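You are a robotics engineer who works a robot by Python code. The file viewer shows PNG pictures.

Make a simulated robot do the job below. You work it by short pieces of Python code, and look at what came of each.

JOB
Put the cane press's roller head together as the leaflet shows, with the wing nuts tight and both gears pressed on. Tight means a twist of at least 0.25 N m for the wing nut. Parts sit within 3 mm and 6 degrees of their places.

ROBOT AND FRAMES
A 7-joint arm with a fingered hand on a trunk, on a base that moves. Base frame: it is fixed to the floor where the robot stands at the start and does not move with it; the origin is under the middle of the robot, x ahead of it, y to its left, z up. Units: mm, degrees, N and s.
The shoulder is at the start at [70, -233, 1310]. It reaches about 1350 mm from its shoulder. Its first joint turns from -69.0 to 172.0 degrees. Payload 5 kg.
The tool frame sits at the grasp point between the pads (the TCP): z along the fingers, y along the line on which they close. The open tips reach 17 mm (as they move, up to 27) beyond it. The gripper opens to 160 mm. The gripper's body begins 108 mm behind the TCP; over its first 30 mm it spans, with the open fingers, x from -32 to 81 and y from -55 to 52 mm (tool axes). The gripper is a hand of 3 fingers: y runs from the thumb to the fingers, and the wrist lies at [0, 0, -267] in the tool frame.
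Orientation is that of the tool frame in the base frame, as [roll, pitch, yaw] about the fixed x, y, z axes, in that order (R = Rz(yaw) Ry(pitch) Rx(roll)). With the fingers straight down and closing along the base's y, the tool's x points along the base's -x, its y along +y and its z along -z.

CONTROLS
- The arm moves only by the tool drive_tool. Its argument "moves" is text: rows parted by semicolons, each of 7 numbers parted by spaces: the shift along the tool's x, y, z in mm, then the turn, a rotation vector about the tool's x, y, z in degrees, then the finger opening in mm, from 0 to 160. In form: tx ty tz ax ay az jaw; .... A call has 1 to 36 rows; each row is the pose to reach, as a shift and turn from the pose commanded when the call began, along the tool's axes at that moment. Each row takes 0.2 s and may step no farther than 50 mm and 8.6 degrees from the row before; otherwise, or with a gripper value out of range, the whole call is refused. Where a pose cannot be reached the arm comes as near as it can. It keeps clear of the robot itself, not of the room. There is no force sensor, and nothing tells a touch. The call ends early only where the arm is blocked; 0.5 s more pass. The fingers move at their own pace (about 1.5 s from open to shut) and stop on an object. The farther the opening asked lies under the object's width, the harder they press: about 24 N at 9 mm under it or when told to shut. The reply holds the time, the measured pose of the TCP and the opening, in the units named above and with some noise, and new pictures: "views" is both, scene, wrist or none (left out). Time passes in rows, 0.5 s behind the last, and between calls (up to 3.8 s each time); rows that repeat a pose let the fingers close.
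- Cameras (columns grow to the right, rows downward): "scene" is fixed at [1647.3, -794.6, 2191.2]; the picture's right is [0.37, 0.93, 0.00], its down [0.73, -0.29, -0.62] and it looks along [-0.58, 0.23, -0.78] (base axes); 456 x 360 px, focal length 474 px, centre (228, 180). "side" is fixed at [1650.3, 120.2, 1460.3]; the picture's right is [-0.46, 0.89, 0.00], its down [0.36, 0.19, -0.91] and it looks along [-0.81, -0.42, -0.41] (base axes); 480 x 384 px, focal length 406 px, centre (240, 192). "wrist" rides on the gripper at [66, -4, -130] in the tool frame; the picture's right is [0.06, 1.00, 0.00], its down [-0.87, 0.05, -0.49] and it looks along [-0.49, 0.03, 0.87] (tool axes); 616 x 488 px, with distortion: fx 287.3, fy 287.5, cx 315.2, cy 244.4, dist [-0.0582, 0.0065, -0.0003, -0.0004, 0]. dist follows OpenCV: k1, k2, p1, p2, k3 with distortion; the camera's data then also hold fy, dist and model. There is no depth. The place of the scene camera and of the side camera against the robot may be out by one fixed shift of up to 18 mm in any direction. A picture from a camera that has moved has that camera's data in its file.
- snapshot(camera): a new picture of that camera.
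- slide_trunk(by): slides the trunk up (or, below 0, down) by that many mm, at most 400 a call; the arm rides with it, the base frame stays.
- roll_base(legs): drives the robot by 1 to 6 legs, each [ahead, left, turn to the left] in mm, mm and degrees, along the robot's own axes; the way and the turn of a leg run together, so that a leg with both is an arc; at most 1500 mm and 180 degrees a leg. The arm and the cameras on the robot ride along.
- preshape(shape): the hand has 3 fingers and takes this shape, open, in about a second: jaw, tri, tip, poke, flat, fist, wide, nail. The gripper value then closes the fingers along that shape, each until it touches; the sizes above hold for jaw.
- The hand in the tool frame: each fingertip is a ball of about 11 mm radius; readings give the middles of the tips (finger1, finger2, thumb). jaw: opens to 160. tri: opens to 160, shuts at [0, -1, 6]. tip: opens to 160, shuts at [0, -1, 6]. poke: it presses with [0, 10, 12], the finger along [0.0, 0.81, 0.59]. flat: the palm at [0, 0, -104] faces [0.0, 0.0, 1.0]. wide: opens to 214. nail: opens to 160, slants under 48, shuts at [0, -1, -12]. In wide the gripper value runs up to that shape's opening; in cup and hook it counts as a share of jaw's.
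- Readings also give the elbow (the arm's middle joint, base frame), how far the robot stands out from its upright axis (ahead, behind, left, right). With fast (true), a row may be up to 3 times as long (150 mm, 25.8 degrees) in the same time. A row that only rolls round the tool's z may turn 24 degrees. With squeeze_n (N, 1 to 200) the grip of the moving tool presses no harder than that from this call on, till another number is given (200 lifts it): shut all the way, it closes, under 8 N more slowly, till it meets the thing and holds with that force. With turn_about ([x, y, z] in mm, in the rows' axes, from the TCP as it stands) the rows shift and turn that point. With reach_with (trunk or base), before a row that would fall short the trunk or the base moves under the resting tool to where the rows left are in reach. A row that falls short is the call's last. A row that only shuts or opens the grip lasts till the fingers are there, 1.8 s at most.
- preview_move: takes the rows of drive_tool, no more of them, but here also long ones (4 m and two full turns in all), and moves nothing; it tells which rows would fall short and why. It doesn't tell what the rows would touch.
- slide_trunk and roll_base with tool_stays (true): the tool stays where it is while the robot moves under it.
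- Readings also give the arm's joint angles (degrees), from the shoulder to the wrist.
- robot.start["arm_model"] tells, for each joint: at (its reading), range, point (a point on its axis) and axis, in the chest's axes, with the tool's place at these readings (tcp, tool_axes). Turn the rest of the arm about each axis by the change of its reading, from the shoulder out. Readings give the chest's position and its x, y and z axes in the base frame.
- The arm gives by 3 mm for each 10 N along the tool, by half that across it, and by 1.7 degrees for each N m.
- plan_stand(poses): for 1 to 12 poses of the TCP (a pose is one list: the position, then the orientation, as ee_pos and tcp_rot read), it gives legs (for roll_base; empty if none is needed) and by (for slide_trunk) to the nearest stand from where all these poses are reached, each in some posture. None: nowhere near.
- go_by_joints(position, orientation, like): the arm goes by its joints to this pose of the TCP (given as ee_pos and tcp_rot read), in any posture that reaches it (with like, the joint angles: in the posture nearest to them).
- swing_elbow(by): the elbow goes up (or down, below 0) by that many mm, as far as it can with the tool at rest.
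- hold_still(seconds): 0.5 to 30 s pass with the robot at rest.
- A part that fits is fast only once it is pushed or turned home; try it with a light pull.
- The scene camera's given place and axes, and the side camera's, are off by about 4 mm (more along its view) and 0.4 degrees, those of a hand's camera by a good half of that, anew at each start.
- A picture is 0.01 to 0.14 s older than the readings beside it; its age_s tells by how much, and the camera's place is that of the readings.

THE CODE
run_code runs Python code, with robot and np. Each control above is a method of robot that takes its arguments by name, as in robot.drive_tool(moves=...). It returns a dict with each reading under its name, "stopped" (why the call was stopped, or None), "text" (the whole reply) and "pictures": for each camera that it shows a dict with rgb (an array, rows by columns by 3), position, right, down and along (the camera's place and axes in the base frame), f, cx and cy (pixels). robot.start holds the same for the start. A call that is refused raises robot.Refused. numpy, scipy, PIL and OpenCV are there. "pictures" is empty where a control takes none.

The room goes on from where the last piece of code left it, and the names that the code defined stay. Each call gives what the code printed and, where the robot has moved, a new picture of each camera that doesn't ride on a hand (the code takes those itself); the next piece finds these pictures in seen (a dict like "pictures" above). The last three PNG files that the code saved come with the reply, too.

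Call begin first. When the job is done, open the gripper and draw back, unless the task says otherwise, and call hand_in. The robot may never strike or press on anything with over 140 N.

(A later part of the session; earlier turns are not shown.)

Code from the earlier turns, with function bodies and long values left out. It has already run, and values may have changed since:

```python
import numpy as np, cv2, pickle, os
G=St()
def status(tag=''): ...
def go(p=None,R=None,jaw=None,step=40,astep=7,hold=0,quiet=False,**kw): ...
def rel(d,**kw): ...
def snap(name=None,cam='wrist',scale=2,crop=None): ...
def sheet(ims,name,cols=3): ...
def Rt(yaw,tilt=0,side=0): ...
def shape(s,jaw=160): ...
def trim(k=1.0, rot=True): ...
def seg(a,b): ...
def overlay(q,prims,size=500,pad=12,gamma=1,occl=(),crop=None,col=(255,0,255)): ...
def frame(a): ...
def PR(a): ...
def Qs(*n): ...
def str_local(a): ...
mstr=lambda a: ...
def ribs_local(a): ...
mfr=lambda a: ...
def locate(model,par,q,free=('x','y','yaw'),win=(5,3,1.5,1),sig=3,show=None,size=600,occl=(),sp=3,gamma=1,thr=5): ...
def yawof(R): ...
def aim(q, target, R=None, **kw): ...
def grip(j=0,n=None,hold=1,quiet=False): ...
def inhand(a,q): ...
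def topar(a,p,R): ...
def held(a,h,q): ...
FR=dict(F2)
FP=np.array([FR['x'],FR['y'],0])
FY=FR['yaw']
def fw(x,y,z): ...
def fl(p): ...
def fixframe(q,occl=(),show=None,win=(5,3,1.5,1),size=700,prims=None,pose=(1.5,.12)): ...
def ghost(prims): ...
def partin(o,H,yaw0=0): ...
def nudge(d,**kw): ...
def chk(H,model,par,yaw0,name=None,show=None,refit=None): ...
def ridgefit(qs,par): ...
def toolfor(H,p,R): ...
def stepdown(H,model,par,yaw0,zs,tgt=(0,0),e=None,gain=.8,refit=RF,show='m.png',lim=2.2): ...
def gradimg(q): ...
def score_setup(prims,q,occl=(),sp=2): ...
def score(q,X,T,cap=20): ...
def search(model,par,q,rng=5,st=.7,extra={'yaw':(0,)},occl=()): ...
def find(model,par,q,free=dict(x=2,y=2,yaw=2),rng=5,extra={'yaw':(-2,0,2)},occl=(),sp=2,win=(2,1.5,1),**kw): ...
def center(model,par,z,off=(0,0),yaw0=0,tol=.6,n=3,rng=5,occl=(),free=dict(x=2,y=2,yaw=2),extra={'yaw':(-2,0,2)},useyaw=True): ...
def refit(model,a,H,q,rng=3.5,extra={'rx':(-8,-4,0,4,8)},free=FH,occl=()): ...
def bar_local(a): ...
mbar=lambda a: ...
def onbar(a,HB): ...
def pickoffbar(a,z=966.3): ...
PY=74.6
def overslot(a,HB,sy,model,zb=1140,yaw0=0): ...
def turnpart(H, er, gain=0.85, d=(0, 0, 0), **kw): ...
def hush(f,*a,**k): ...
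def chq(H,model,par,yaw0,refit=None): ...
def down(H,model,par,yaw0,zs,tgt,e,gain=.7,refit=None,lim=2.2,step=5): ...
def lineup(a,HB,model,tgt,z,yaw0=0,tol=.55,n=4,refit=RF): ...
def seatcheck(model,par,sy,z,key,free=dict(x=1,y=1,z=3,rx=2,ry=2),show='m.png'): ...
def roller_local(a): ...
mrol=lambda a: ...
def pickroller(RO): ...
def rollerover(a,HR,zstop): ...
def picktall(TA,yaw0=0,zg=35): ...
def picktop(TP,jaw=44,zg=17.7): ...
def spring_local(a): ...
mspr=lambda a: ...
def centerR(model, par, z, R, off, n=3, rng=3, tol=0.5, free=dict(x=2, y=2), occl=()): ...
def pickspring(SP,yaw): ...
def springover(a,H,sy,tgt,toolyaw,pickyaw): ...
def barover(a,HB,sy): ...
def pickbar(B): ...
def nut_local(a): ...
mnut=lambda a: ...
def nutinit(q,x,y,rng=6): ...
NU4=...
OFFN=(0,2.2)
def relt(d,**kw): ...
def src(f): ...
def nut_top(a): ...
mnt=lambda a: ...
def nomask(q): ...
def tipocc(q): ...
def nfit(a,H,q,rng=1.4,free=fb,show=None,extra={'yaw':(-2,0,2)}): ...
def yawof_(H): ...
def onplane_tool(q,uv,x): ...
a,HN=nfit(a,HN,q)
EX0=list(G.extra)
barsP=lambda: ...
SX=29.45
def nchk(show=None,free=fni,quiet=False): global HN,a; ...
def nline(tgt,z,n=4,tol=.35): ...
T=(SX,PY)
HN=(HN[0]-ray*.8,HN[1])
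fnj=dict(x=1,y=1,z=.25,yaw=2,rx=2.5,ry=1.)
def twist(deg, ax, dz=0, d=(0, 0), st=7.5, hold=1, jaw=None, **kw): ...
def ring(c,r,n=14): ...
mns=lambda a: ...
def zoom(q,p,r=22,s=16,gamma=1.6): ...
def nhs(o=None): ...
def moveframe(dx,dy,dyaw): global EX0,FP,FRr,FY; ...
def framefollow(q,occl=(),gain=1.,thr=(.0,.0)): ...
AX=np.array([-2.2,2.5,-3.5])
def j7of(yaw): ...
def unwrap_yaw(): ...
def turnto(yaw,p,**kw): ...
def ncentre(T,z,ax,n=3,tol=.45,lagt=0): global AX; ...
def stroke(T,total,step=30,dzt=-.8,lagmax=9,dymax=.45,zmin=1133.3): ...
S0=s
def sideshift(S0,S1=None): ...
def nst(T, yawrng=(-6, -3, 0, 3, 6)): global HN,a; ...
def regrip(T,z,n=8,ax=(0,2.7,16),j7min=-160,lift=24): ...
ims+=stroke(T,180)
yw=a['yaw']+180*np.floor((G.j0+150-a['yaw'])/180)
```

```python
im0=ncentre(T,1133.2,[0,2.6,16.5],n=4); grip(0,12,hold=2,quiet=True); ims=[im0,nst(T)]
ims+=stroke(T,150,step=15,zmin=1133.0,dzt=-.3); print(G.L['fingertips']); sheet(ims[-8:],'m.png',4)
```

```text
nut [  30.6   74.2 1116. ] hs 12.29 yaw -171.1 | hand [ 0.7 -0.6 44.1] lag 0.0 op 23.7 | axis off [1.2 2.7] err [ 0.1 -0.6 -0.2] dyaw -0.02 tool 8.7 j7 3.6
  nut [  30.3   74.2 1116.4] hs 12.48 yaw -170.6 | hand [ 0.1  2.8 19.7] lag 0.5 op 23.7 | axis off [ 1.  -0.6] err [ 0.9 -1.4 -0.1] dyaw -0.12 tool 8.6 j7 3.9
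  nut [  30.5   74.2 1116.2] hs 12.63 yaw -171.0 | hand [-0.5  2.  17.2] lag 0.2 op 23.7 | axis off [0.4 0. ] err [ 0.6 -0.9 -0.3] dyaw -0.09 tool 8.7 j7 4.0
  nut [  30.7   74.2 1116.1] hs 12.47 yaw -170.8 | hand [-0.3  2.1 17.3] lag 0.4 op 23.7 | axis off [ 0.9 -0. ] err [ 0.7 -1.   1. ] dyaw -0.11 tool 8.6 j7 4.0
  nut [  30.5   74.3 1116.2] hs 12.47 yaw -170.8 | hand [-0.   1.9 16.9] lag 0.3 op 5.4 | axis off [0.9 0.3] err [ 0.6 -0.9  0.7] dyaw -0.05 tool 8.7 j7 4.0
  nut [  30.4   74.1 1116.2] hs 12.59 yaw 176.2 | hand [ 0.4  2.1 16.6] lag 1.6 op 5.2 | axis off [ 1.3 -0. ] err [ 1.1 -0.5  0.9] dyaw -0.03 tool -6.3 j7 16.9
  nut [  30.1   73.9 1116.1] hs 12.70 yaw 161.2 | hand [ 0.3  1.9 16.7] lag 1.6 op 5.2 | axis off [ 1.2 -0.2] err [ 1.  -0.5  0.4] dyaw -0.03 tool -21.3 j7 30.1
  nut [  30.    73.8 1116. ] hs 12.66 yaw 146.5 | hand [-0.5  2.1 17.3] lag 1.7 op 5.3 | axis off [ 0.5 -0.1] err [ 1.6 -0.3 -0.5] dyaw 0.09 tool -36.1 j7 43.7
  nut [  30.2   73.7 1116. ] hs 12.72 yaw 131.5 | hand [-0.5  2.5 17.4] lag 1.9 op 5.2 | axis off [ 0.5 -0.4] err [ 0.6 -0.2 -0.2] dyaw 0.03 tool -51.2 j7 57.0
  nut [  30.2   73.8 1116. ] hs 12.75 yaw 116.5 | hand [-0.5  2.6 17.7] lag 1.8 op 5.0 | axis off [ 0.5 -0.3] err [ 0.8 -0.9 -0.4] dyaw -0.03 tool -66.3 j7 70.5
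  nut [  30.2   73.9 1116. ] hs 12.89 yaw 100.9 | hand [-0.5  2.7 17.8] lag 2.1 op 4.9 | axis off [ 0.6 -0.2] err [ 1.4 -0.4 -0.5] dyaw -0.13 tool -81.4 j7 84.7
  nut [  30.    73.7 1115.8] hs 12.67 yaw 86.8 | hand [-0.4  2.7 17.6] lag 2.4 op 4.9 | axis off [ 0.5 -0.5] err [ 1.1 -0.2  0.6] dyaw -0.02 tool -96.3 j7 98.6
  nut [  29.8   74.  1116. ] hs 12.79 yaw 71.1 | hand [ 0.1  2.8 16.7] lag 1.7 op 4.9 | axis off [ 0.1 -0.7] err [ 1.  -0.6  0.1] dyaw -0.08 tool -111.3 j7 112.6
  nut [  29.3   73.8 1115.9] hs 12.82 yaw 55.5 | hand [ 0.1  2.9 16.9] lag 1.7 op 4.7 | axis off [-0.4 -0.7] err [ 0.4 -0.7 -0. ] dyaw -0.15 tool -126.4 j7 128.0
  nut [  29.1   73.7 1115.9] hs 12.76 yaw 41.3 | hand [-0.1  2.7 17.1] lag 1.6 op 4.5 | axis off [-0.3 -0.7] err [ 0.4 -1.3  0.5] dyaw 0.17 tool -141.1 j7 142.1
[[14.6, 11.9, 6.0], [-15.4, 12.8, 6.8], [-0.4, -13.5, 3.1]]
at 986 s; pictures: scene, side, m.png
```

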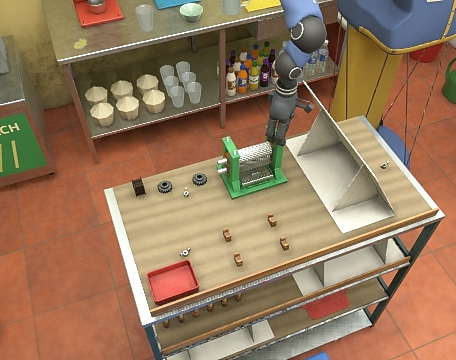

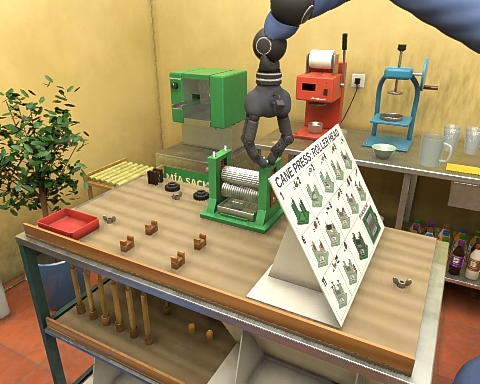

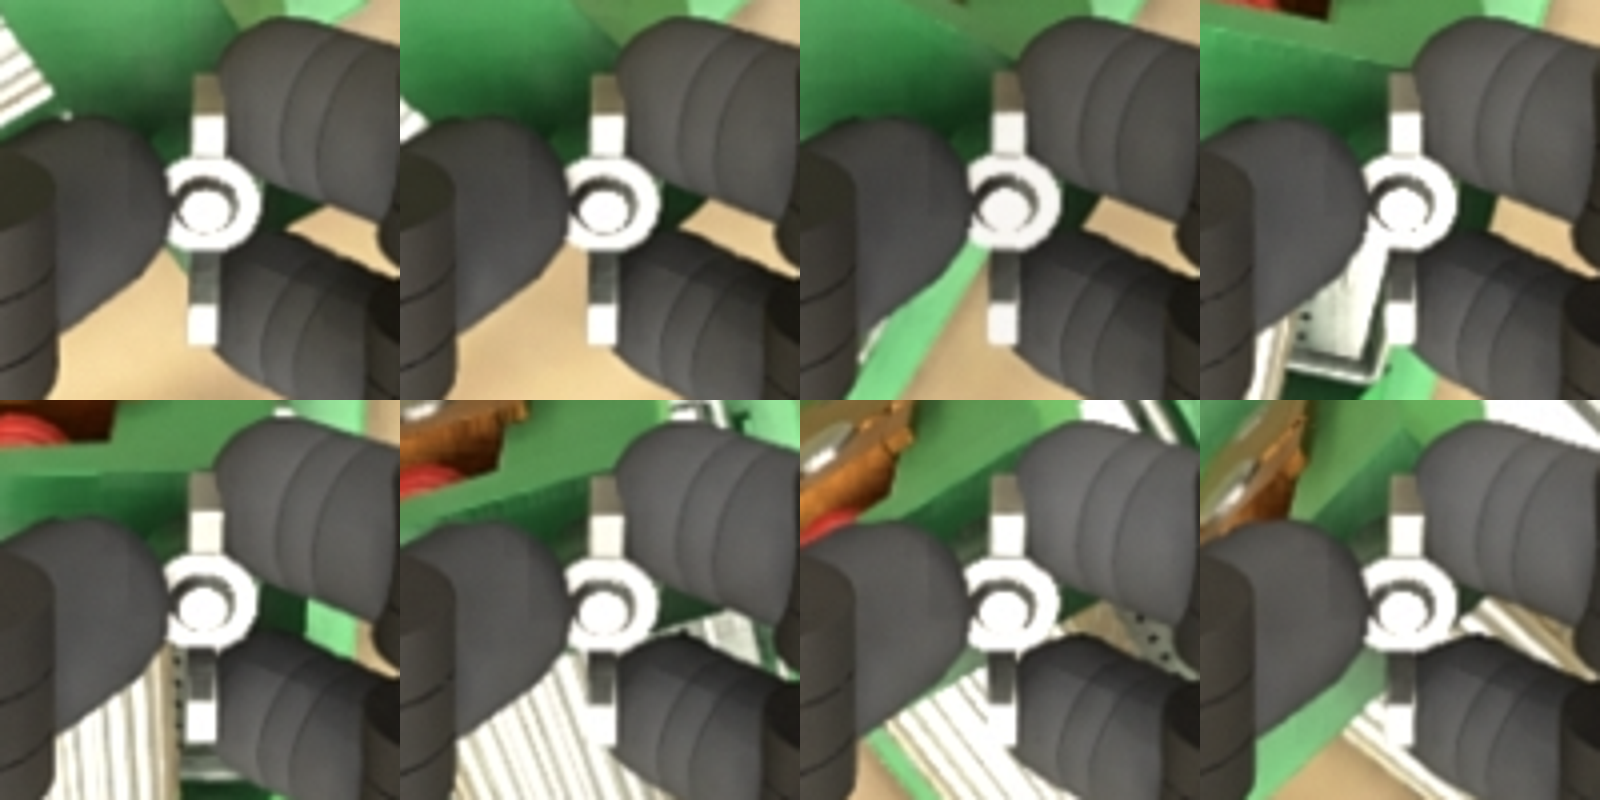

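```python
def regrip(T,z,n=10,ax=(0,2.6,16.5),j7min=-140,lift=24):
    grip(24,quiet=True); nst(T); yn=a['yaw']
    rel([0,0,lift],step=12,quiet=True)
    yw=yn+180*np.floor((G.j0-j7min-yn)/180); ax=np.array(ax,float)
    nb=G.cp+G.cR@np.r_[HN[0][:2],0]
    turnto(yw,nb-Rt(yw)@np.r_[ax[:2],0])
    im0=ncentre(T,z,ax,n=4); grip(0,n,hold=2,quiet=True); return [im0,nst(T)]
def room(): return unwrap_yaw()+152
ims=hush(regrip,T,1133.2,j7min=-100); print('regrip: hs',round(G.hs,2),'hand',HN[0].round(1),'lag',round(G.lag,1),room())
ims+=stroke(T,min(room(),200),step=20,zmin=1133.0,dzt=-.3,lagmax=7); print(G.L['fingertips']); sheet(ims[-8:],'m.png',4)
```

```text
regrip: hs 12.95 hand [ 0.2  3.1 17.3] lag 0.8 191.99835018989558
  nut [  30.7   74.2 1115.8] hs 12.99 yaw 24.1 | hand [ 0.1  2.8 17.6] lag 2.6 op 2.3 | axis off [ 1.4 -0.6] err [ 1.3 -0.3 -0. ] dyaw -0.10 tool 20.7 j7 -9.1
  nut [  31.    74.1 1115.7] hs 12.90 yaw 5.2 | hand [-0.   3.1 17.6] lag 3.7 op 2.8 | axis off [ 1.5 -1. ] err [ 1.8 -0.6 -0.3] dyaw -0.05 tool 1.5 j7 7.6
  nut [  30.4   73.9 1115.8] hs 13.24 yaw -13.4 | hand [ 0.1  3.1 16.8] lag 3.6 op 2.8 | axis off [ 0.9 -1.3] err [ 0.9 -1.1  0. ] dyaw 0.04 tool -17.6 j7 24.6
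  nut [  30.5   73.8 1115.5] hs 12.95 yaw -32.1 | hand [-0.7  3.3 17.7] lag 4.3 op 3.9 | axis off [ 0. -1.] err [ 1.  -1.3  0.1] dyaw 0.09 tool -36.7 j7 42.1
  nut [  30.8   73.6 1115.7] hs 13.27 yaw -51.1 | hand [-1.   3.2 18. ] lag 4.1 op 3.8 | axis off [ 0.3 -0.5] err [ 0.3 -1.7 -0.4] dyaw 0.14 tool -55.9 j7 59.5
  nut [  30.6   73.8 1115.4] hs 13.50 yaw -69.7 | hand [-0.8  3.3 17.5] lag 4.5 op 3.8 | axis off [ 0.3 -0.3] err [ 0.1 -0.9 -0.2] dyaw 0.01 tool -75.2 j7 77.7
  nut [  30.3   73.7 1115.2] hs 13.36 yaw -90.2 | hand [-0.8  3.3 17.7] lag 4.2 op 2.6 | axis off [ 0.2 -0.1] err [ 0.2 -0.4 -0.1] dyaw -0.03 tool -94.4 j7 95.4
  nut [  29.6   73.7 1115.3] hs 13.36 yaw -109.7 | hand [-0.5  3.4 17.5] lag 3.8 op 3.2 | axis off [-0.3 -0.1] err [0.3 0.5 0.1] dyaw 0.06 tool -113.5 j7 115.0
  nut [  29.1   73.6 1115.3] hs 13.33 yaw -128.2 | hand [-0.5  3.5 17.4] lag 3.8 op 3.6 | axis off [-0.7  0. ] err [-0.4  0.9  0.5] dyaw 0.10 tool -132.7 j7 134.4
  nut [  29.6   73.9 1115.4] hs 13.74 yaw -148.0 | hand [ 0.2  3.2 16.7] lag 3.6 op 3.4 | axis off [-0.3 -0.3] err [-0.7  0.6  0.4] dyaw 0.27 tool -151.7 j7 153.5
[[14.9, 12.0, 6.3], [-14.9, 13.7, 6.5], [-0.1, -13.8, 4.7]]
at 1007 s; pictures: scene, side, m.png
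```

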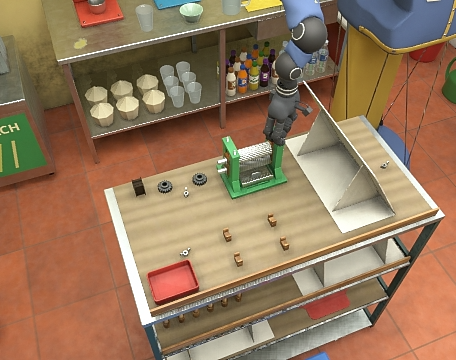

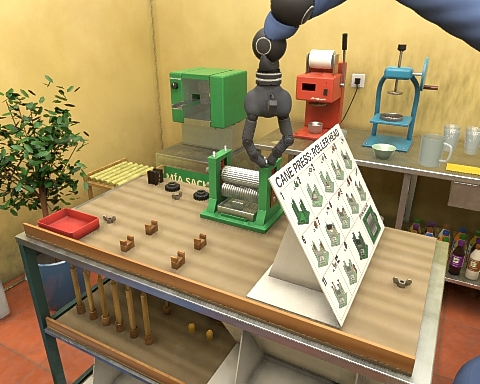

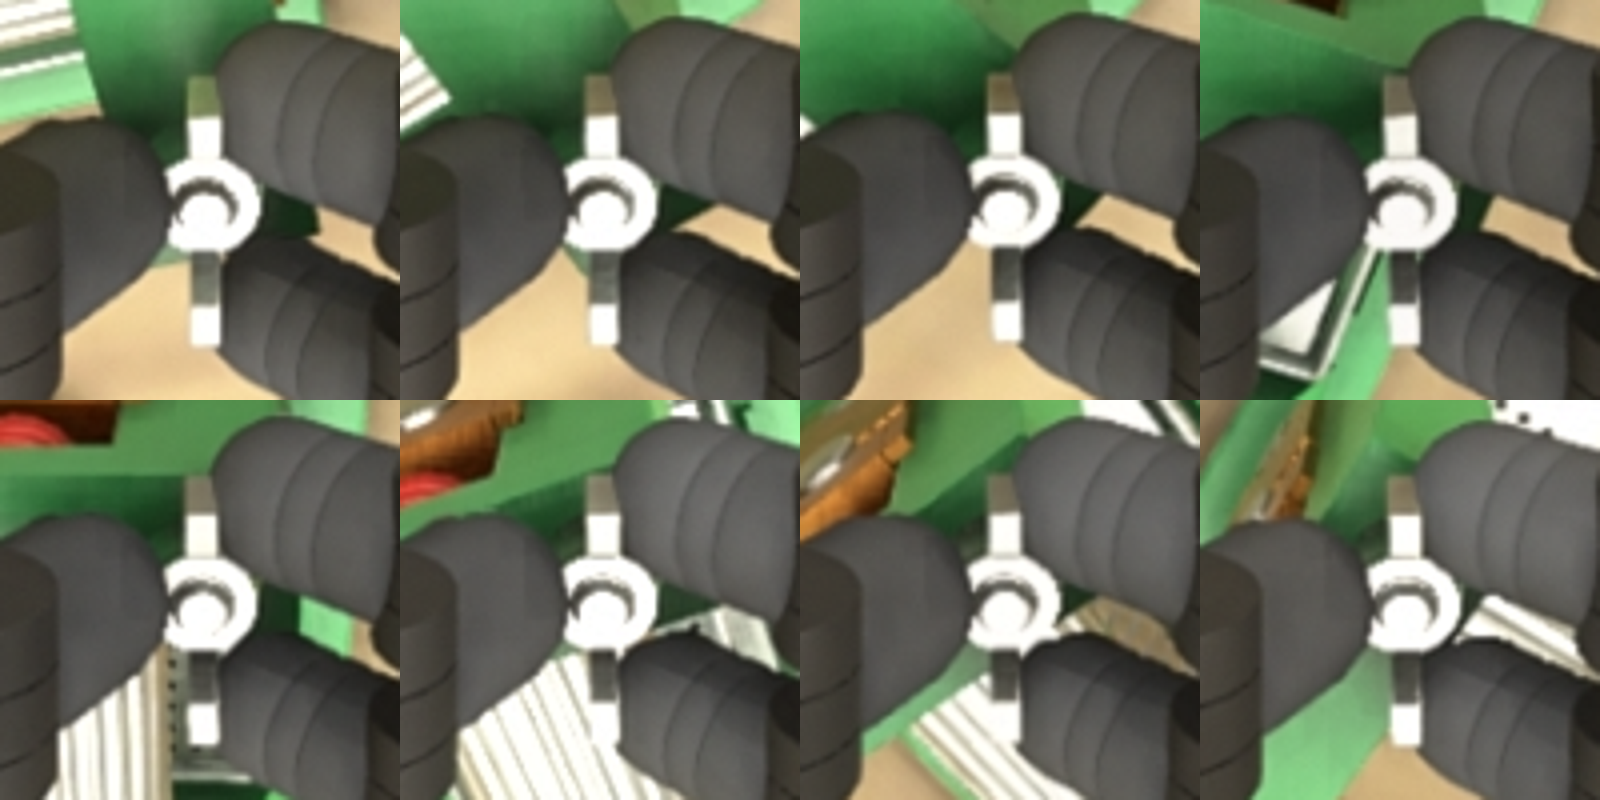

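```python
ims=hush(regrip,T,1133.0,j7min=-100); print('regrip: hs',round(G.hs,2),'hand',HN[0].round(1),'lag',round(G.lag,1),room())
ims+=stroke(T,min(room(),200),step=20,zmin=1132.8,dzt=-.3,lagmax=7); print(G.L['fingertips']); sheet(ims[-8:],'m.png',4)
```

```text
regrip: hs 13.38 hand [ 0.9  2.8 17.1] lag 0.5 183.96513760891338
  nut [  30.6   74.3 1115.3] hs 13.59 yaw -163.3 | hand [ 0.9  2.3 16.8] lag 2.7 op 6.0 | axis off [1.9 0.2] err [2.7 0.3 0.5] dyaw -0.03 tool 13.5 j7 -2.4
  nut [  29.3   74.1 1115.1] hs 13.79 yaw 180.1 | hand [ 0.6  2.3 17.2] lag 4.1 op 6.3 | axis off [ 0.4 -0.2] err [1.6 0.3 1.1] dyaw -0.05 tool -4.9 j7 13.5
  nut [  29.7   74.  1114.9] hs 13.32 yaw 163.6 | hand [-0.2  2.6 16.9] lag 6.6 op 6.5 | axis off [ 0.  -0.4] err [ 1.8 -0.1  1.6] dyaw 0.01 tool -23.2 j7 29.9
  nut [  30.2   73.9 1115.4] hs 13.79 yaw 148.3 | hand [-0.4  2.8 17.3] lag 9.2 op 6.7 | axis off [ 0.3 -0.6] err [ 1.2 -0.1  1.7] dyaw 0.29 tool -41.3 j7 46.4
resists
[[14.6, 11.1, 4.7], [-15.2, 15.1, 5.6], [-0.2, -13.2, 4.5]]
at 1023 s; pictures: scene, side, m.png
```

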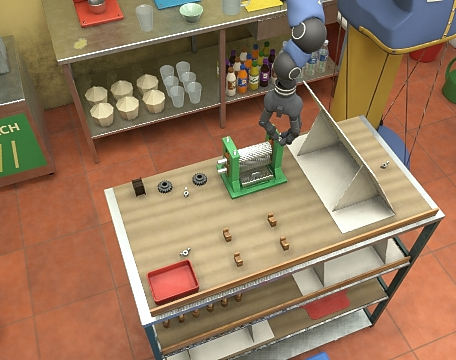

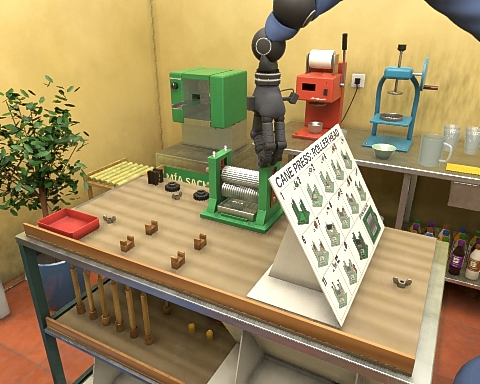

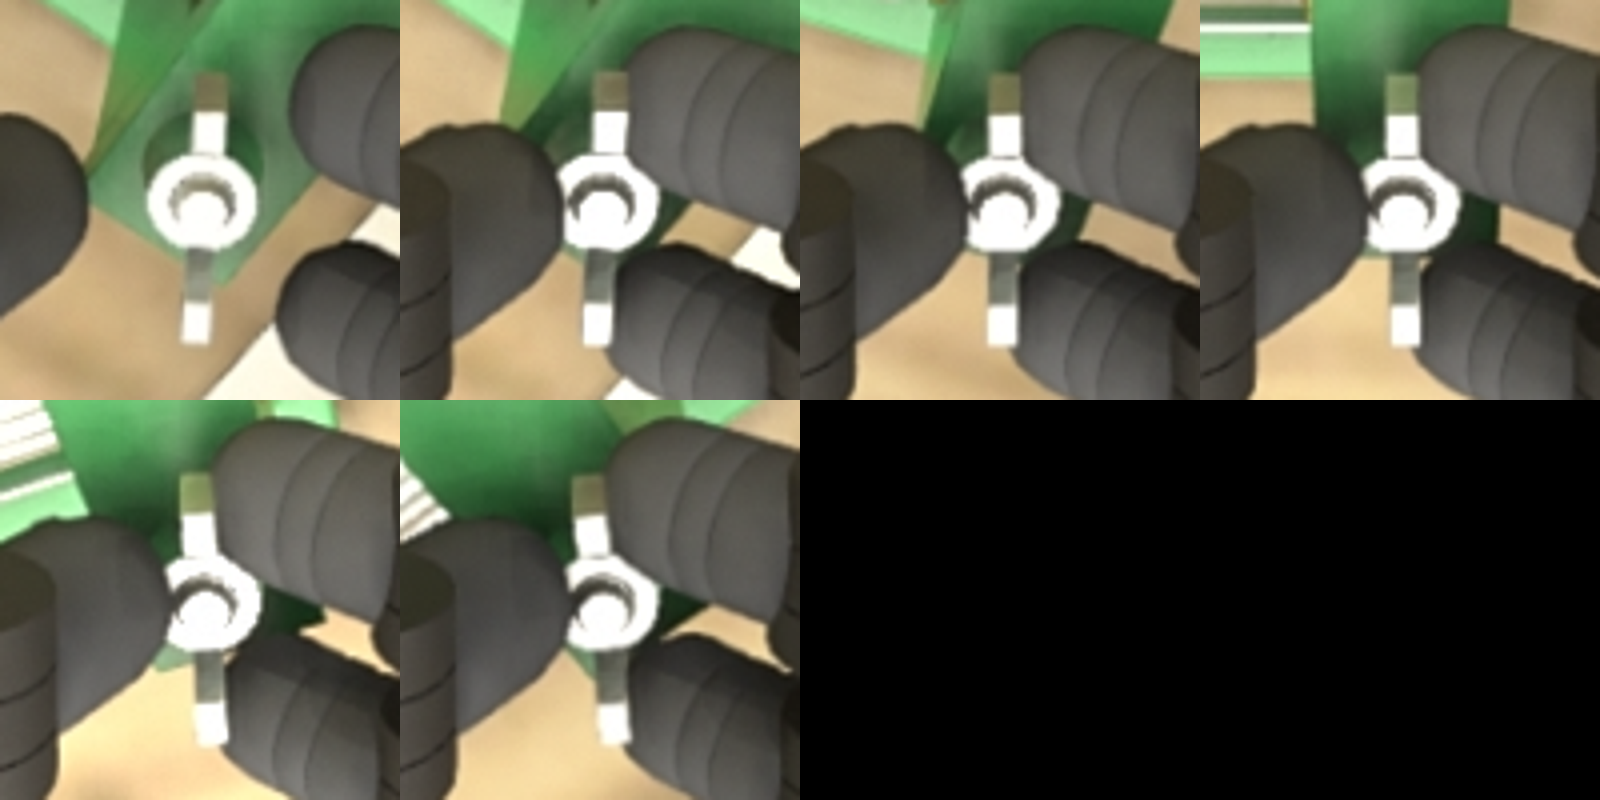

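```python
grip(0,200,hold=3,quiet=True); ims=[nst(T)]; print(G.L['fingertips'])
for k in range(5):
    twist(-8,AX,hold=2); ims.append(nst(T)); print('      ',G.L['fingertips'])
    if G.lag>16 or G.dyaw>.9: break
sheet(ims,'m.png',3)
```

```text
nut [  30.1   74.  1114.9] hs 14.04 yaw 147.5 | hand [-0.3  3.3 16.9] lag 8.7 op 5.6 | axis off [-0.1 -1. ] err [ 0.9 -1.3  2. ] dyaw 0.38 tool -41.2 j7 46.3
[[14.9, 11.1, 6.5], [-15.2, 15.1, 5.6], [0.1, -11.8, 4.2]]
  nut [  30.1   73.5 1114.7] hs 13.72 yaw 138.7 | hand [-1.   3.4 18. ] lag 8.0 op 5.5 | axis off [-0.6 -0.9] err [ 0.3 -0.2  1.9] dyaw 0.26 tool -49.4 j7 53.7
       [[14.9, 11.1, 6.5], [-15.2, 15.1, 5.6], [0.1, -11.8, 4.2]]
  nut [  30.3   73.9 1115. ] hs 14.15 yaw 131.4 | hand [-0.3  3.3 17.5] lag 8.7 op 5.6 | axis off [ 0.1 -0.9] err [ 0.9 -0.9  2.1] dyaw 0.22 tool -57.4 j7 60.9
       [[14.9, 11.1, 6.5], [-15.2, 15.1, 5.6], [0.1, -11.8, 4.2]]
  nut [  30.5   73.5 1114.5] hs 13.86 yaw 123.8 | hand [-0.8  3.4 17.7] lag 9.0 op 5.6 | axis off [-0.  -0.7] err [ 1.1 -0.8  1.1] dyaw 0.33 tool -65.3 j7 68.1
       [[14.9, 11.1, 6.5], [-15.2, 15.1, 5.6], [0.1, -11.8, 4.2]]
  nut [  30.3   73.6 1114.8] hs 13.96 yaw 116.7 | hand [-0.5  3.4 17.3] lag 9.9 op 5.6 | axis off [-0.  -0.7] err [ 0.9 -0.5  0.8] dyaw 0.43 tool -73.2 j7 75.5
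       [[15.2, 9.8, 6.4], [-15.2, 15.1, 5.6], [0.1, -11.8, 4.2]]
  nut [  30.2   73.7 1114.7] hs 14.15 yaw 109.6 | hand [-0.5  3.4 17.4] lag 10.5 op 5.6 | axis off [-0.1 -0.6] err [ 0.9 -0.4  1.5] dyaw 0.55 tool -81.1 j7 83.1
       [[15.2, 9.8, 6.4], [-15.2, 15.1, 5.6], [0.1, -11.8, 4.2]]
at 1029 s; pictures: scene, side, m.png
```

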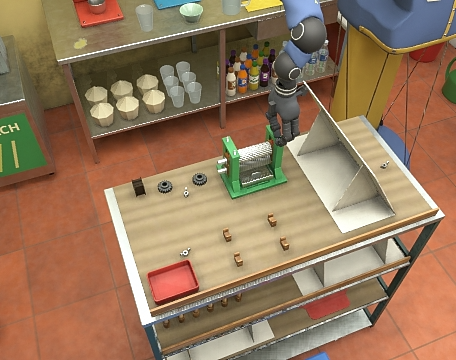

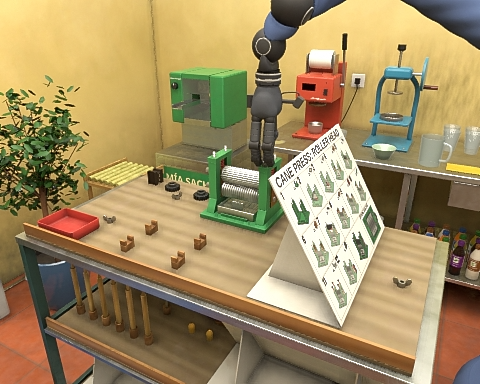

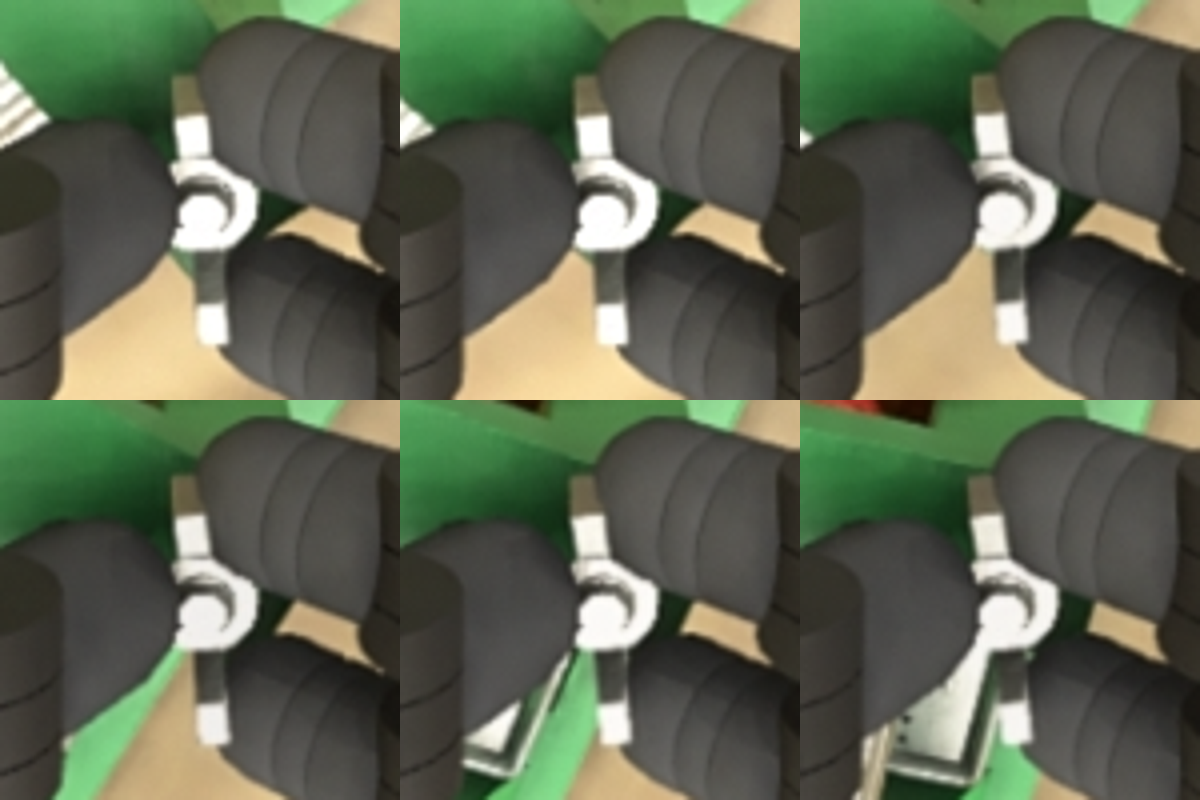

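```python
ims=[]
for k in range(6):
    twist(-6,AX,hold=2); ims.append(nst(T)); print('      ',G.L['fingertips'])
    if G.lag>20 or G.dyaw>.85: break
sheet(ims,'m.png',3)
```

```text
nut [  30.4   73.4 1114.5] hs 13.73 yaw 103.9 | hand [-0.6  3.4 17.5] lag 10.9 op 5.6 | axis off [ 0.1 -0.7] err [1.  0.1 1.3] dyaw 0.53 tool -87.1 j7 88.8
       [[15.2, 9.8, 6.4], [-15.2, 15.1, 5.6], [0.1, -11.8, 4.2]]
  nut [  30.2   73.8 1115. ] hs 14.16 yaw 98.6 | hand [-0.3  3.3 17.2] lag 11.6 op 5.8 | axis off [ 0.1 -0.5] err [ 1.1 -0.2  1.9] dyaw 0.52 tool -93.1 j7 94.4
       [[15.2, 9.8, 6.4], [-15.2, 15.1, 5.6], [0.1, -11.8, 4.2]]
  nut [  30.    73.3 1114.5] hs 13.72 yaw 93.5 | hand [-0.7  3.3 17.4] lag 12.4 op 5.7 | axis off [-0.  -0.5] err [ 1.  -0.4  0.8] dyaw 0.71 tool -98.9 j7 100.5
       [[15.4, 10.2, 5.1], [-14.4, 15.2, 5.8], [0.1, -11.8, 4.2]]
  nut [  30.    74.1 1115. ] hs 14.47 yaw 88.5 | hand [-0.1  3.1 17. ] lag 13.2 op 5.7 | axis off [ 0.  -0.3] err [ 1.8 -0.4  1.3] dyaw 0.71 tool -104.9 j7 106.1
       [[15.4, 10.2, 5.1], [-14.4, 15.2, 5.8], [0.1, -11.8, 4.2]]
  nut [  29.5   73.8 1114.2] hs 14.50 yaw 83.5 | hand [-0.4  3.2 17.8] lag 14.4 op 5.5 | axis off [-0.3 -0.3] err [0.4 0.4 1.8] dyaw 0.52 tool -111.1 j7 112.5
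       [[14.7, 8.8, 5.0], [-14.4, 15.2, 5.8], [0.1, -11.8, 4.2]]
  nut [  29.3   73.4 1114.2] hs 13.60 yaw 78.2 | hand [-0.9  3.  18.1] lag 14.9 op 5.3 | axis off [-0.2 -0.2] err [0.6 0.5 2.1] dyaw 0.86 tool -116.8 j7 118.0
       [[15.5, 9.0, 5.9], [-14.4, 15.2, 5.8], [0.1, -11.8, 4.2]]
at 1033 s; pictures: scene, side, m.png
```

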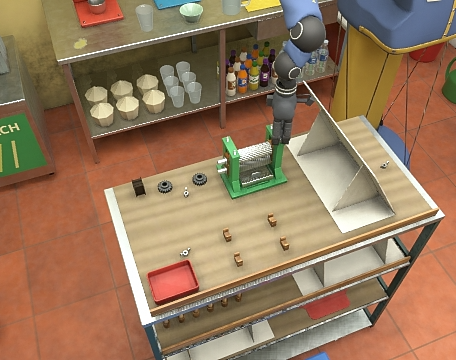

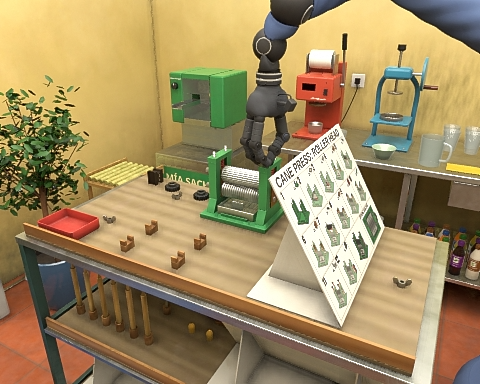

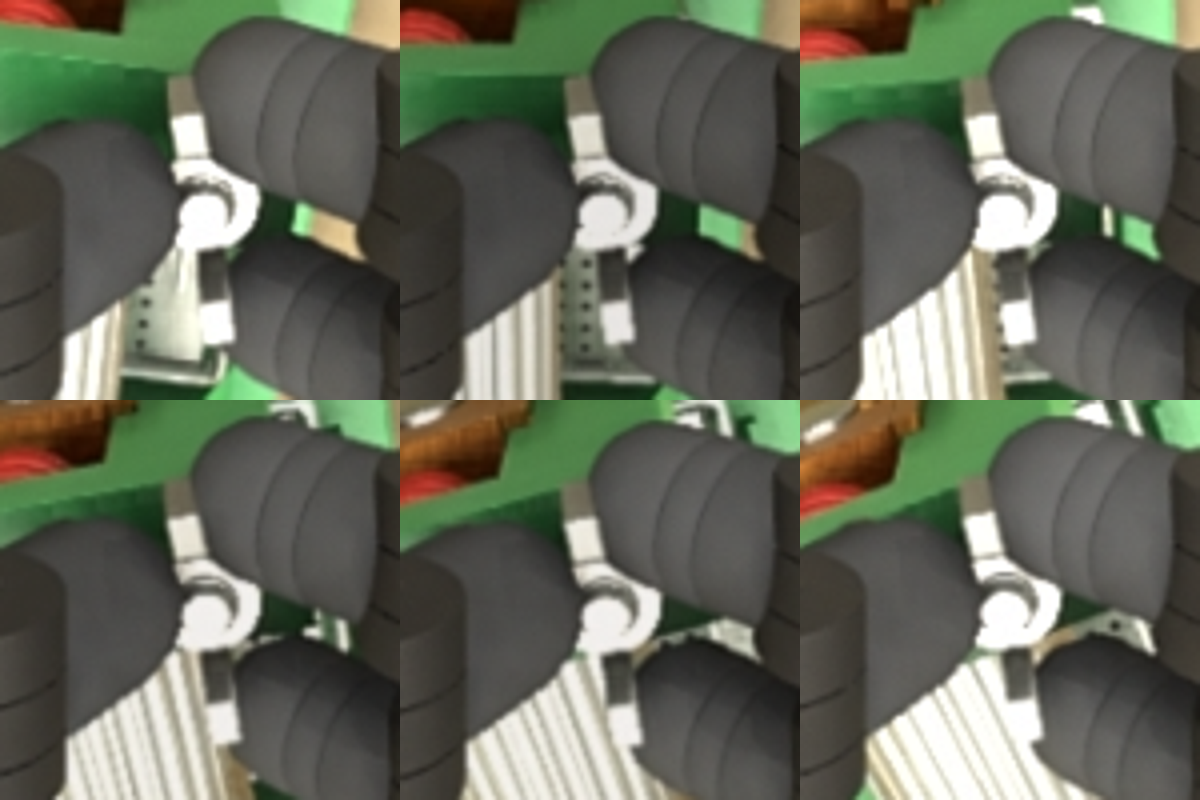

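```python
ims=[]
for k in range(3):
    twist(-4,AX,hold=2); ims.append(nst(T))
twist(8,AX,hold=2); ims.append(nst(T,yawrng=(-12,-9,-6,-3,0)))
grip(24,8,quiet=True); ims.append(nst(T)); rel([0,0,26],step=12,quiet=True,hold=1); ims.append(nst(T))
sheet(ims,'m.png',3); NF1=dict(a); S1=sideshift(S0)
```

```text
nut [  29.7   74.7 1115.1] hs 14.43 yaw 75.1 | hand [ 0.   2.9 17.1] lag 15.6 op 5.3 | axis off [-0.1  0.2] err [1.  0.1 1.8] dyaw 0.82 tool -120.8 j7 121.8
  nut [  29.1   73.3 1114.3] hs 13.82 yaw 72.3 | hand [-1.1  3.1 18.2] lag 16.9 op 5.3 | axis off [-0.2 -0.1] err [2.  0.3 1.8] dyaw 0.82 tool -124.8 j7 126.2
  nut [  29.3   74.  1114.9] hs 14.33 yaw 70.6 | hand [-0.8  3.  17.8] lag 19.2 op 5.9 | axis off [-0.   0.2] err [1.8 0.6 2.3] dyaw 0.75 tool -128.9 j7 130.1
  nut [  29.3   73.7 1114.4] hs 13.56 yaw 70.5 | hand [-1.4  3.3 18.3] lag 11.7 op 5.9 | axis off [0.  0.7] err [1.4 0.8 1.9] dyaw 0.10 tool -121.5 j7 122.9
  nut [  29.4   73.8 1115.1] hs 13.83 yaw 70.7 | hand [ 0.1  4.4 16.9] lag 12.4 op 27.1 | axis off [-1.6  0. ] err [-0.3  0.3  2.1] dyaw -0.26 tool -121.9 j7 123.2
  nut [  29.4   73.9 1114.9] hs 14.00 yaw 70.8 | hand [ 0.4  5.2 41.2] lag 12.4 op 24.9 | axis off [-2.5  0.1] err [-1.3  0.9  0.5] dyaw -0.27 tool -121.9 j7 122.4
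[('L', [0.3499999940395355, -0.12999999523162842], 0.993), ('M', [0.27000001072883606, -0.18000000715255737], 0.995), ('topL', [0.05999999865889549, 0.11999999731779099], 0.992), ('ref', [0.4699999988079071, -0.20000000298023224], 0.969)]
at 1039 s; pictures: scene, side, m.png
```

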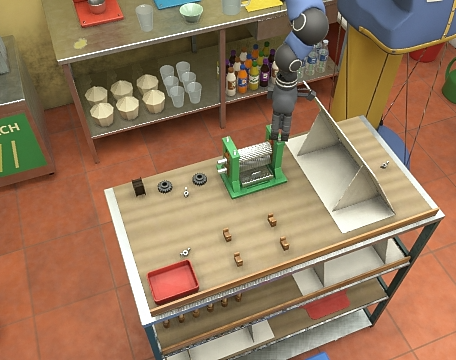

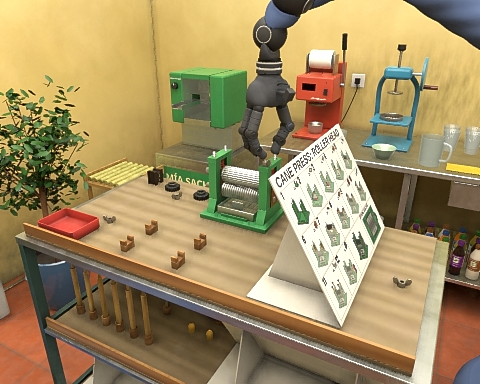

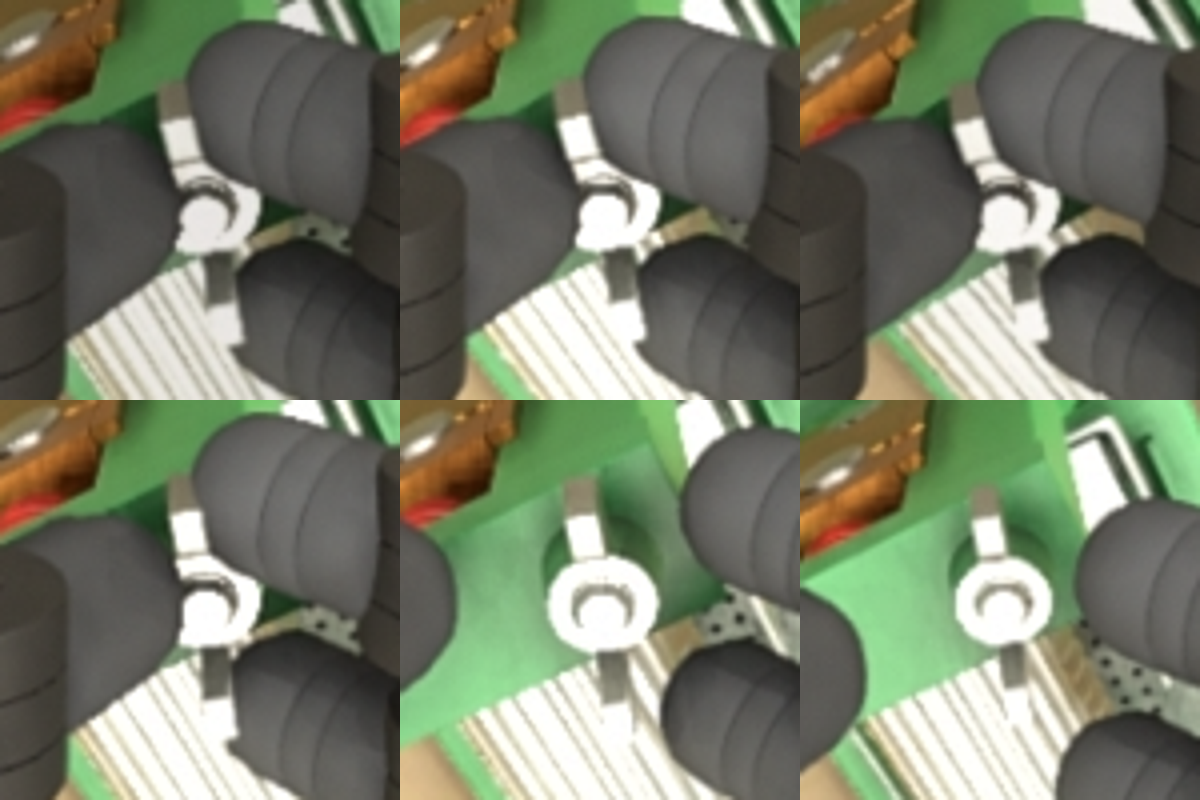

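```python
G.nuts=[NF1]; NF1.update(z=1115.0)
def setextra(): G.extra=EX0[:-6]+barsP()+[m for N in G.nuts for m in ghost(mnut(N))]
setextra()
def picknut(NU,yaw0):
    global a,HN
    go([NU['x'],NU['y'],1030],quiet=True,hold=1); trim(.9)
    q=snap(); a=hush(find,mnut,NU,q,rng=5); print('nut at',round(a['x'],1),round(a['y'],1),round(a['yaw'],1))
    grip(24,quiet=True)
    go([a['x'],a['y'],975],step=15,hold=1,quiet=True)
    a,q=hush(center,mnut,a,962,off=OFFN,yaw0=yaw0,n=2)
    a,q=hush(center,mnut,a,948,off=OFFN,yaw0=yaw0,n=4,rng=1.4,tol=.5)
    print('before',inhand(a,q)[0].round(1))
    rel([0,0,945.5-q['P'][2]],quiet=True,hold=1); q=snap(); d0=q['P'][2]-G.cp[2]
    for i in range(3):
        rel([0,0,-1.0],quiet=True,hold=1); q=snap(); dz=q['P'][2]-G.cp[2]-d0; print(round(G.cp[2],1),q['P'][2].round(1),dz.round(1))
        if G.cp[2]+d0<943: break
    a=hush(find,mnut,a,q,rng=2,extra={'yaw':(0,)}); print(inhand(a,q)[0])
    grip(0,5,hold=3,quiet=True)
    q=snap(); a,HN=nfit(a,inhand(a,q),q,free=dict(x=2,y=2,z=.3,yaw=3,rx=3,ry=1),rng=2.1)
    rel([0,0,8],step=4,hold=2,quiet=True); rel([0,0,12],step=6,hold=4,quiet=True); q=snap(); a,HN=nfit(a,HN,q,free=fnj,show='m.png'); print('z',a['z'])
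go(np.r_[G.cp[:2],1290],quiet=True)
turnto(NU4['yaw']-180,[800,-200,1290]); shape('nail'); grip(36,quiet=True)
go([NU4['x'],NU4['y'],1290],quiet=True); status()
picknut(NU4,180); status()
```

```text
t 1049.4 p [ 867.9  101.6 1289.6] rpy [179.9  -0.1 101.1] op 36.9 | err [-0.07  1.4  -0.4 ] rot [ 0.12 -0.08 -0.14] | j [-10 139  12 110 -67  43 119] 
nut at 866.4 101.0 101.2
before [-0.1  1.8  1.4]
945.5 944.8 0.4
944.5 943.7 0.2
943.5 942.6 0.2
[-0.08  1.73 -3.38]
  nut in hand [-0.54  0.94 -3.48] rot [-0.79 -0.07  1.58] op 5.2 [[14.2, 11.1, -13.2], [-15.4, 11.4, -11.8], [-0.3, -16.2, -14.1]]
  nut in hand [-0.61  0.82 -3.46] rot [-1.19 -0.12  1.67] op 5.1 [[14.2, 11.1, -13.2], [-15.4, 11.4, -11.8], [-0.5, -15.7, -12.5]]
z 965.609403812575
 t 1064.1 p [865.1 101.1 962.6] rpy [-180.    -0.1  101.1] op 5.1 | err [-0.18 -0.04 -0.88] rot [0.03 0.11 0.28] | j [-35 128  12 118 -51  14 128]
at 1064 s; pictures: scene, side, m.png
```

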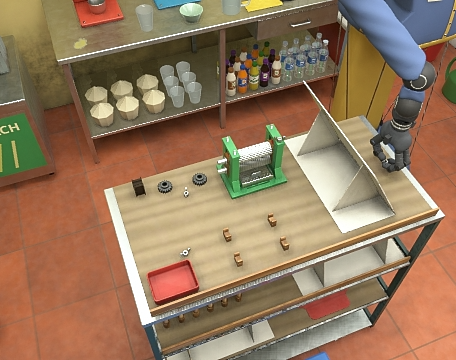

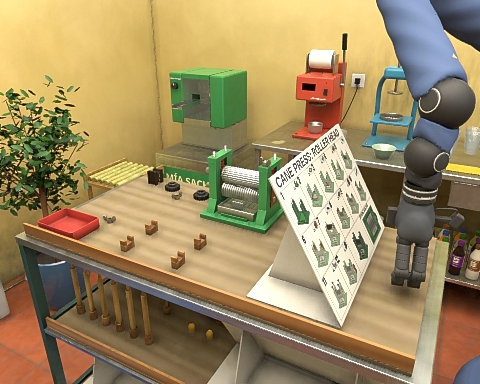

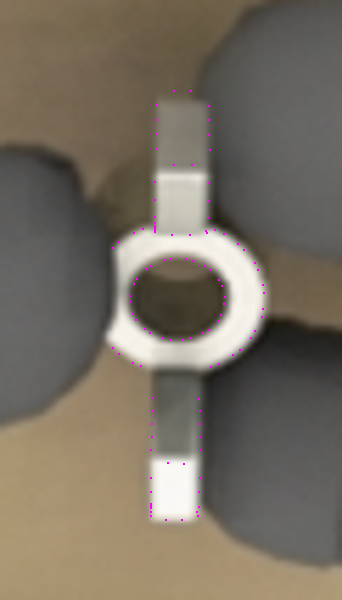

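```python
def setz(z):
    global HN
    r=HN[0]-np.array([66,-4,-130.]); HN=(HN[0]+r*(z-HN[0][2])/r[2],HN[1])
def overstud(T,yaw):
    global a,HN
    turnto(yaw,fw(T[0],T[1],G.cp[2]))
    go(fw(T[0],T[1],1175),step=20,hold=1,quiet=True); trim(.8)
    q=snap(); a,HN=nfit(a,HN,q); setz(-1.9)
    for z,n in ((1150,2),(1133.5,5)):
        for i in range(n):
            e,er=nchk(free=fnj); d=np.array([T[0]-e[0],T[1]-e[1],z-e[2]])
            if np.abs(d[:2]).max()<.35 and np.abs(er).max()<1.5 and abs(d[2])<1.2 or i==n-1: break
            turnpart(HN,er*(np.abs(er)>1.),gain=.5,d=d*[.75,.75,1],quiet=True,step=7)
    overlay(G.o,frame(FR)+G.extra+mnt(a),1000,crop=[120,60,480,330]).save('m.png'); return e,er
rel([0,0,60],step=15,quiet=True); go(np.r_[G.cp[:2],1290],step=30,quiet=True)
T=(-SX,PY); go(fw(*T,1290),step=30,quiet=True)
e,er=overstud(T,30)
```

```text
nut in hand [-0.61  0.99 -3.14] rot [0.35 0.94 2.08] op 5.0 [[15.3, 11.0, -12.5], [-15.2, 11.5, -12.2], [-0.5, -15.7, -12.5]]
  nut [ -26.4   76.3 1176.4] tilt [0.  0.9] yaw -147.9| hand [-1.3  1.1 -1.9] 2.2 op 5.0 | dz 0.0 dyaw -0.03 toolyaw 29.9 j7 -27.3
  nut [ -28.3   75.1 1151.3] tilt [0.1 1. ] yaw -148.0| hand [-1.3  1.1 -1.9] 2.1 op 5.0 | dz -0.2 dyaw -0.03 toolyaw 29.9 j7 -26.6
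  nut [ -28.3   75.1 1151.3] tilt [0.2 1.2] yaw -148.0| hand [-1.3  1.1 -2. ] 2.0 op 5.0 | dz -0.2 dyaw -0.03 toolyaw 29.9 j7 -26.6
  nut [ -30.3   74.4 1131.3] tilt [0.2 0.9] yaw -147.9| hand [-1.2  1.1 -2. ] 2.0 op 5.0 | dz -2.2 dyaw 0.12 toolyaw 30.0 j7 -26.0
  nut [ -29.5   73.7 1134.9] tilt [0.3 0.9] yaw -148.0| hand [-1.2  1.2 -2. ] 1.9 op 5.0 | dz -0.6 dyaw 0.03 toolyaw 29.9 j7 -26.1
  nut [ -29.6   74.5 1133. ] tilt [-0.2 -0.1] yaw -149.0| hand [-1.2  1.1 -2.1] 1.0 op 5.0 | dz -1.1 dyaw 0.04 toolyaw 29.9 j7 -26.0
at 1079 s; pictures: scene, side, m.png
```

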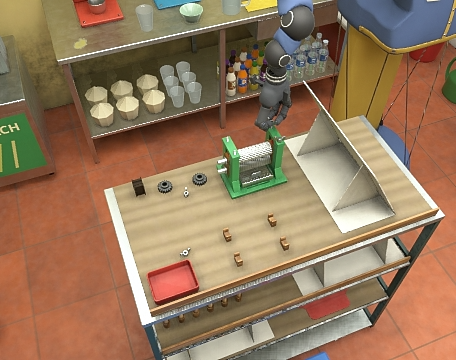

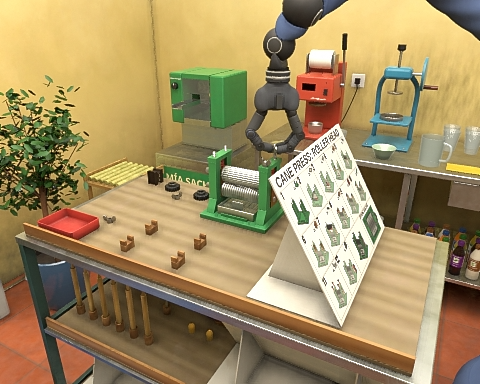

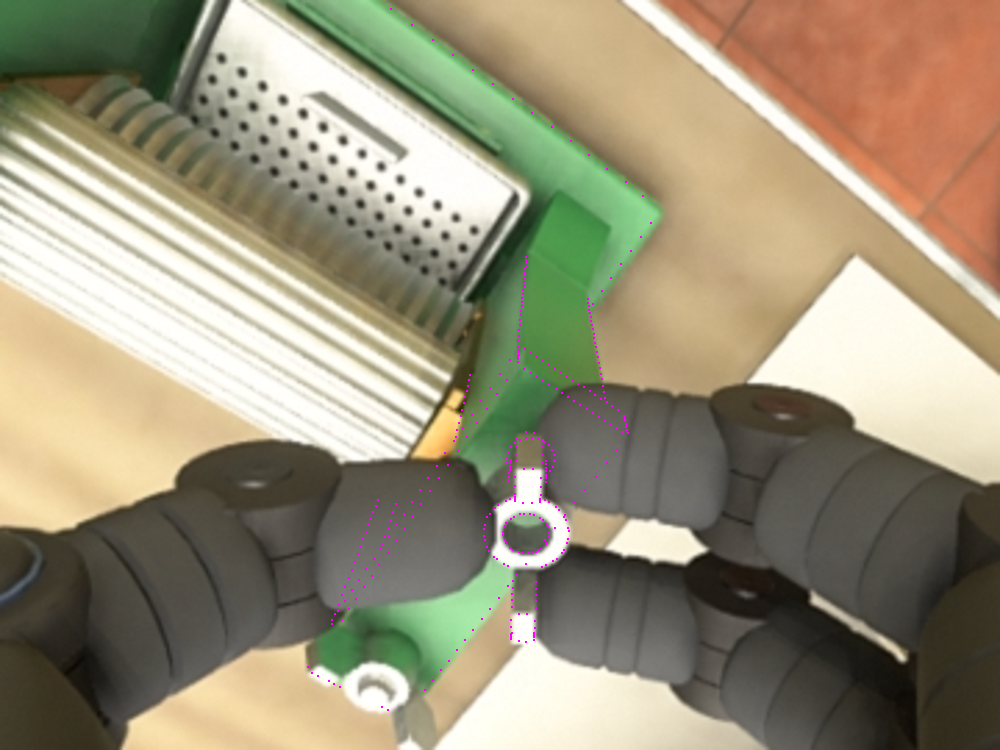

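```python
def nutdown(T,e):
    ims=[]; G.q=snap(); dz0=[]
    for k in range(14):
        z=e[2]-1.5 if e[2]<1131.5 else 1130.
        nudge([.55*(T[0]-e[0]),.55*(T[1]-e[1]),z-e[2]],step=3,hold=1,quiet=True)
        e,er=nchk(True,free=fnj); ims.append(G.im.resize((400,400))); dz=G.q['P'][2]-G.cp[2]; dz0.append(dz)
        if np.abs(er).max()>5: print('tilts'); break
        if k>3 and dz-np.median(dz0)>1.1 or e[2]<1118.3: print('held'); break
    sheet(ims[-8:],'m.png',4); return e,er
e,er=nutdown(T,e)
```

```text
nut [ -29.2   73.6 1129.5] tilt [-0.1 -0.3] yaw -148.9| hand [-1.2  1.  -2.1] 1.0 op 5.0 | dz -1.6 dyaw 0.05 toolyaw 29.9 j7 -26.0
  nut [ -29.1   75.  1128.9] tilt [-0.1 -0.4] yaw -149.0| hand [-1.2  1.  -2.2] 1.0 op 5.0 | dz -0.9 dyaw 0.05 toolyaw 29.9 j7 -25.8
  nut [ -29.7   74.8 1127.4] tilt [-0.1 -0.5] yaw -149.0| hand [-1.2  1.  -2.2] 1.0 op 5.0 | dz -0.4 dyaw 0.04 toolyaw 29.9 j7 -25.8
  nut [ -29.1   74.9 1125.4] tilt [-0.1 -0.6] yaw -148.9| hand [-1.3  1.  -2.2] 1.0 op 5.0 | dz -0.8 dyaw 0.04 toolyaw 29.9 j7 -25.7
  nut [ -29.2   74.2 1123.6] tilt [-0.1 -0.5] yaw -148.0| hand [-1.3  0.9 -2.2] 1.9 op 4.5 | dz -1.8 dyaw 0.06 toolyaw 29.9 j7 -25.7
  nut [ -29.3   74.5 1122.7] tilt [0.8 0.3] yaw -148.1| hand [-1.2  1.3 -2.3] 1.9 op 4.5 | dz -0.7 dyaw 0.04 toolyaw 29.9 j7 -25.7
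  nut [ -29.9   74.7 1121.2] tilt [0.2 0.4] yaw -148.1| hand [-0.8  1.1 -2.3] 1.8 op 4.2 | dz -0.8 dyaw 0.06 toolyaw 29.9 j7 -25.6
  nut [ -29.8   74.7 1120.6] tilt [-0.   0.3] yaw -148.1| hand [-1.   1.  -2.3] 1.8 op 4.2 | dz 0.5 dyaw 0.06 toolyaw 29.9 j7 -25.6
held
at 1084 s; pictures: scene, side, m.png
```

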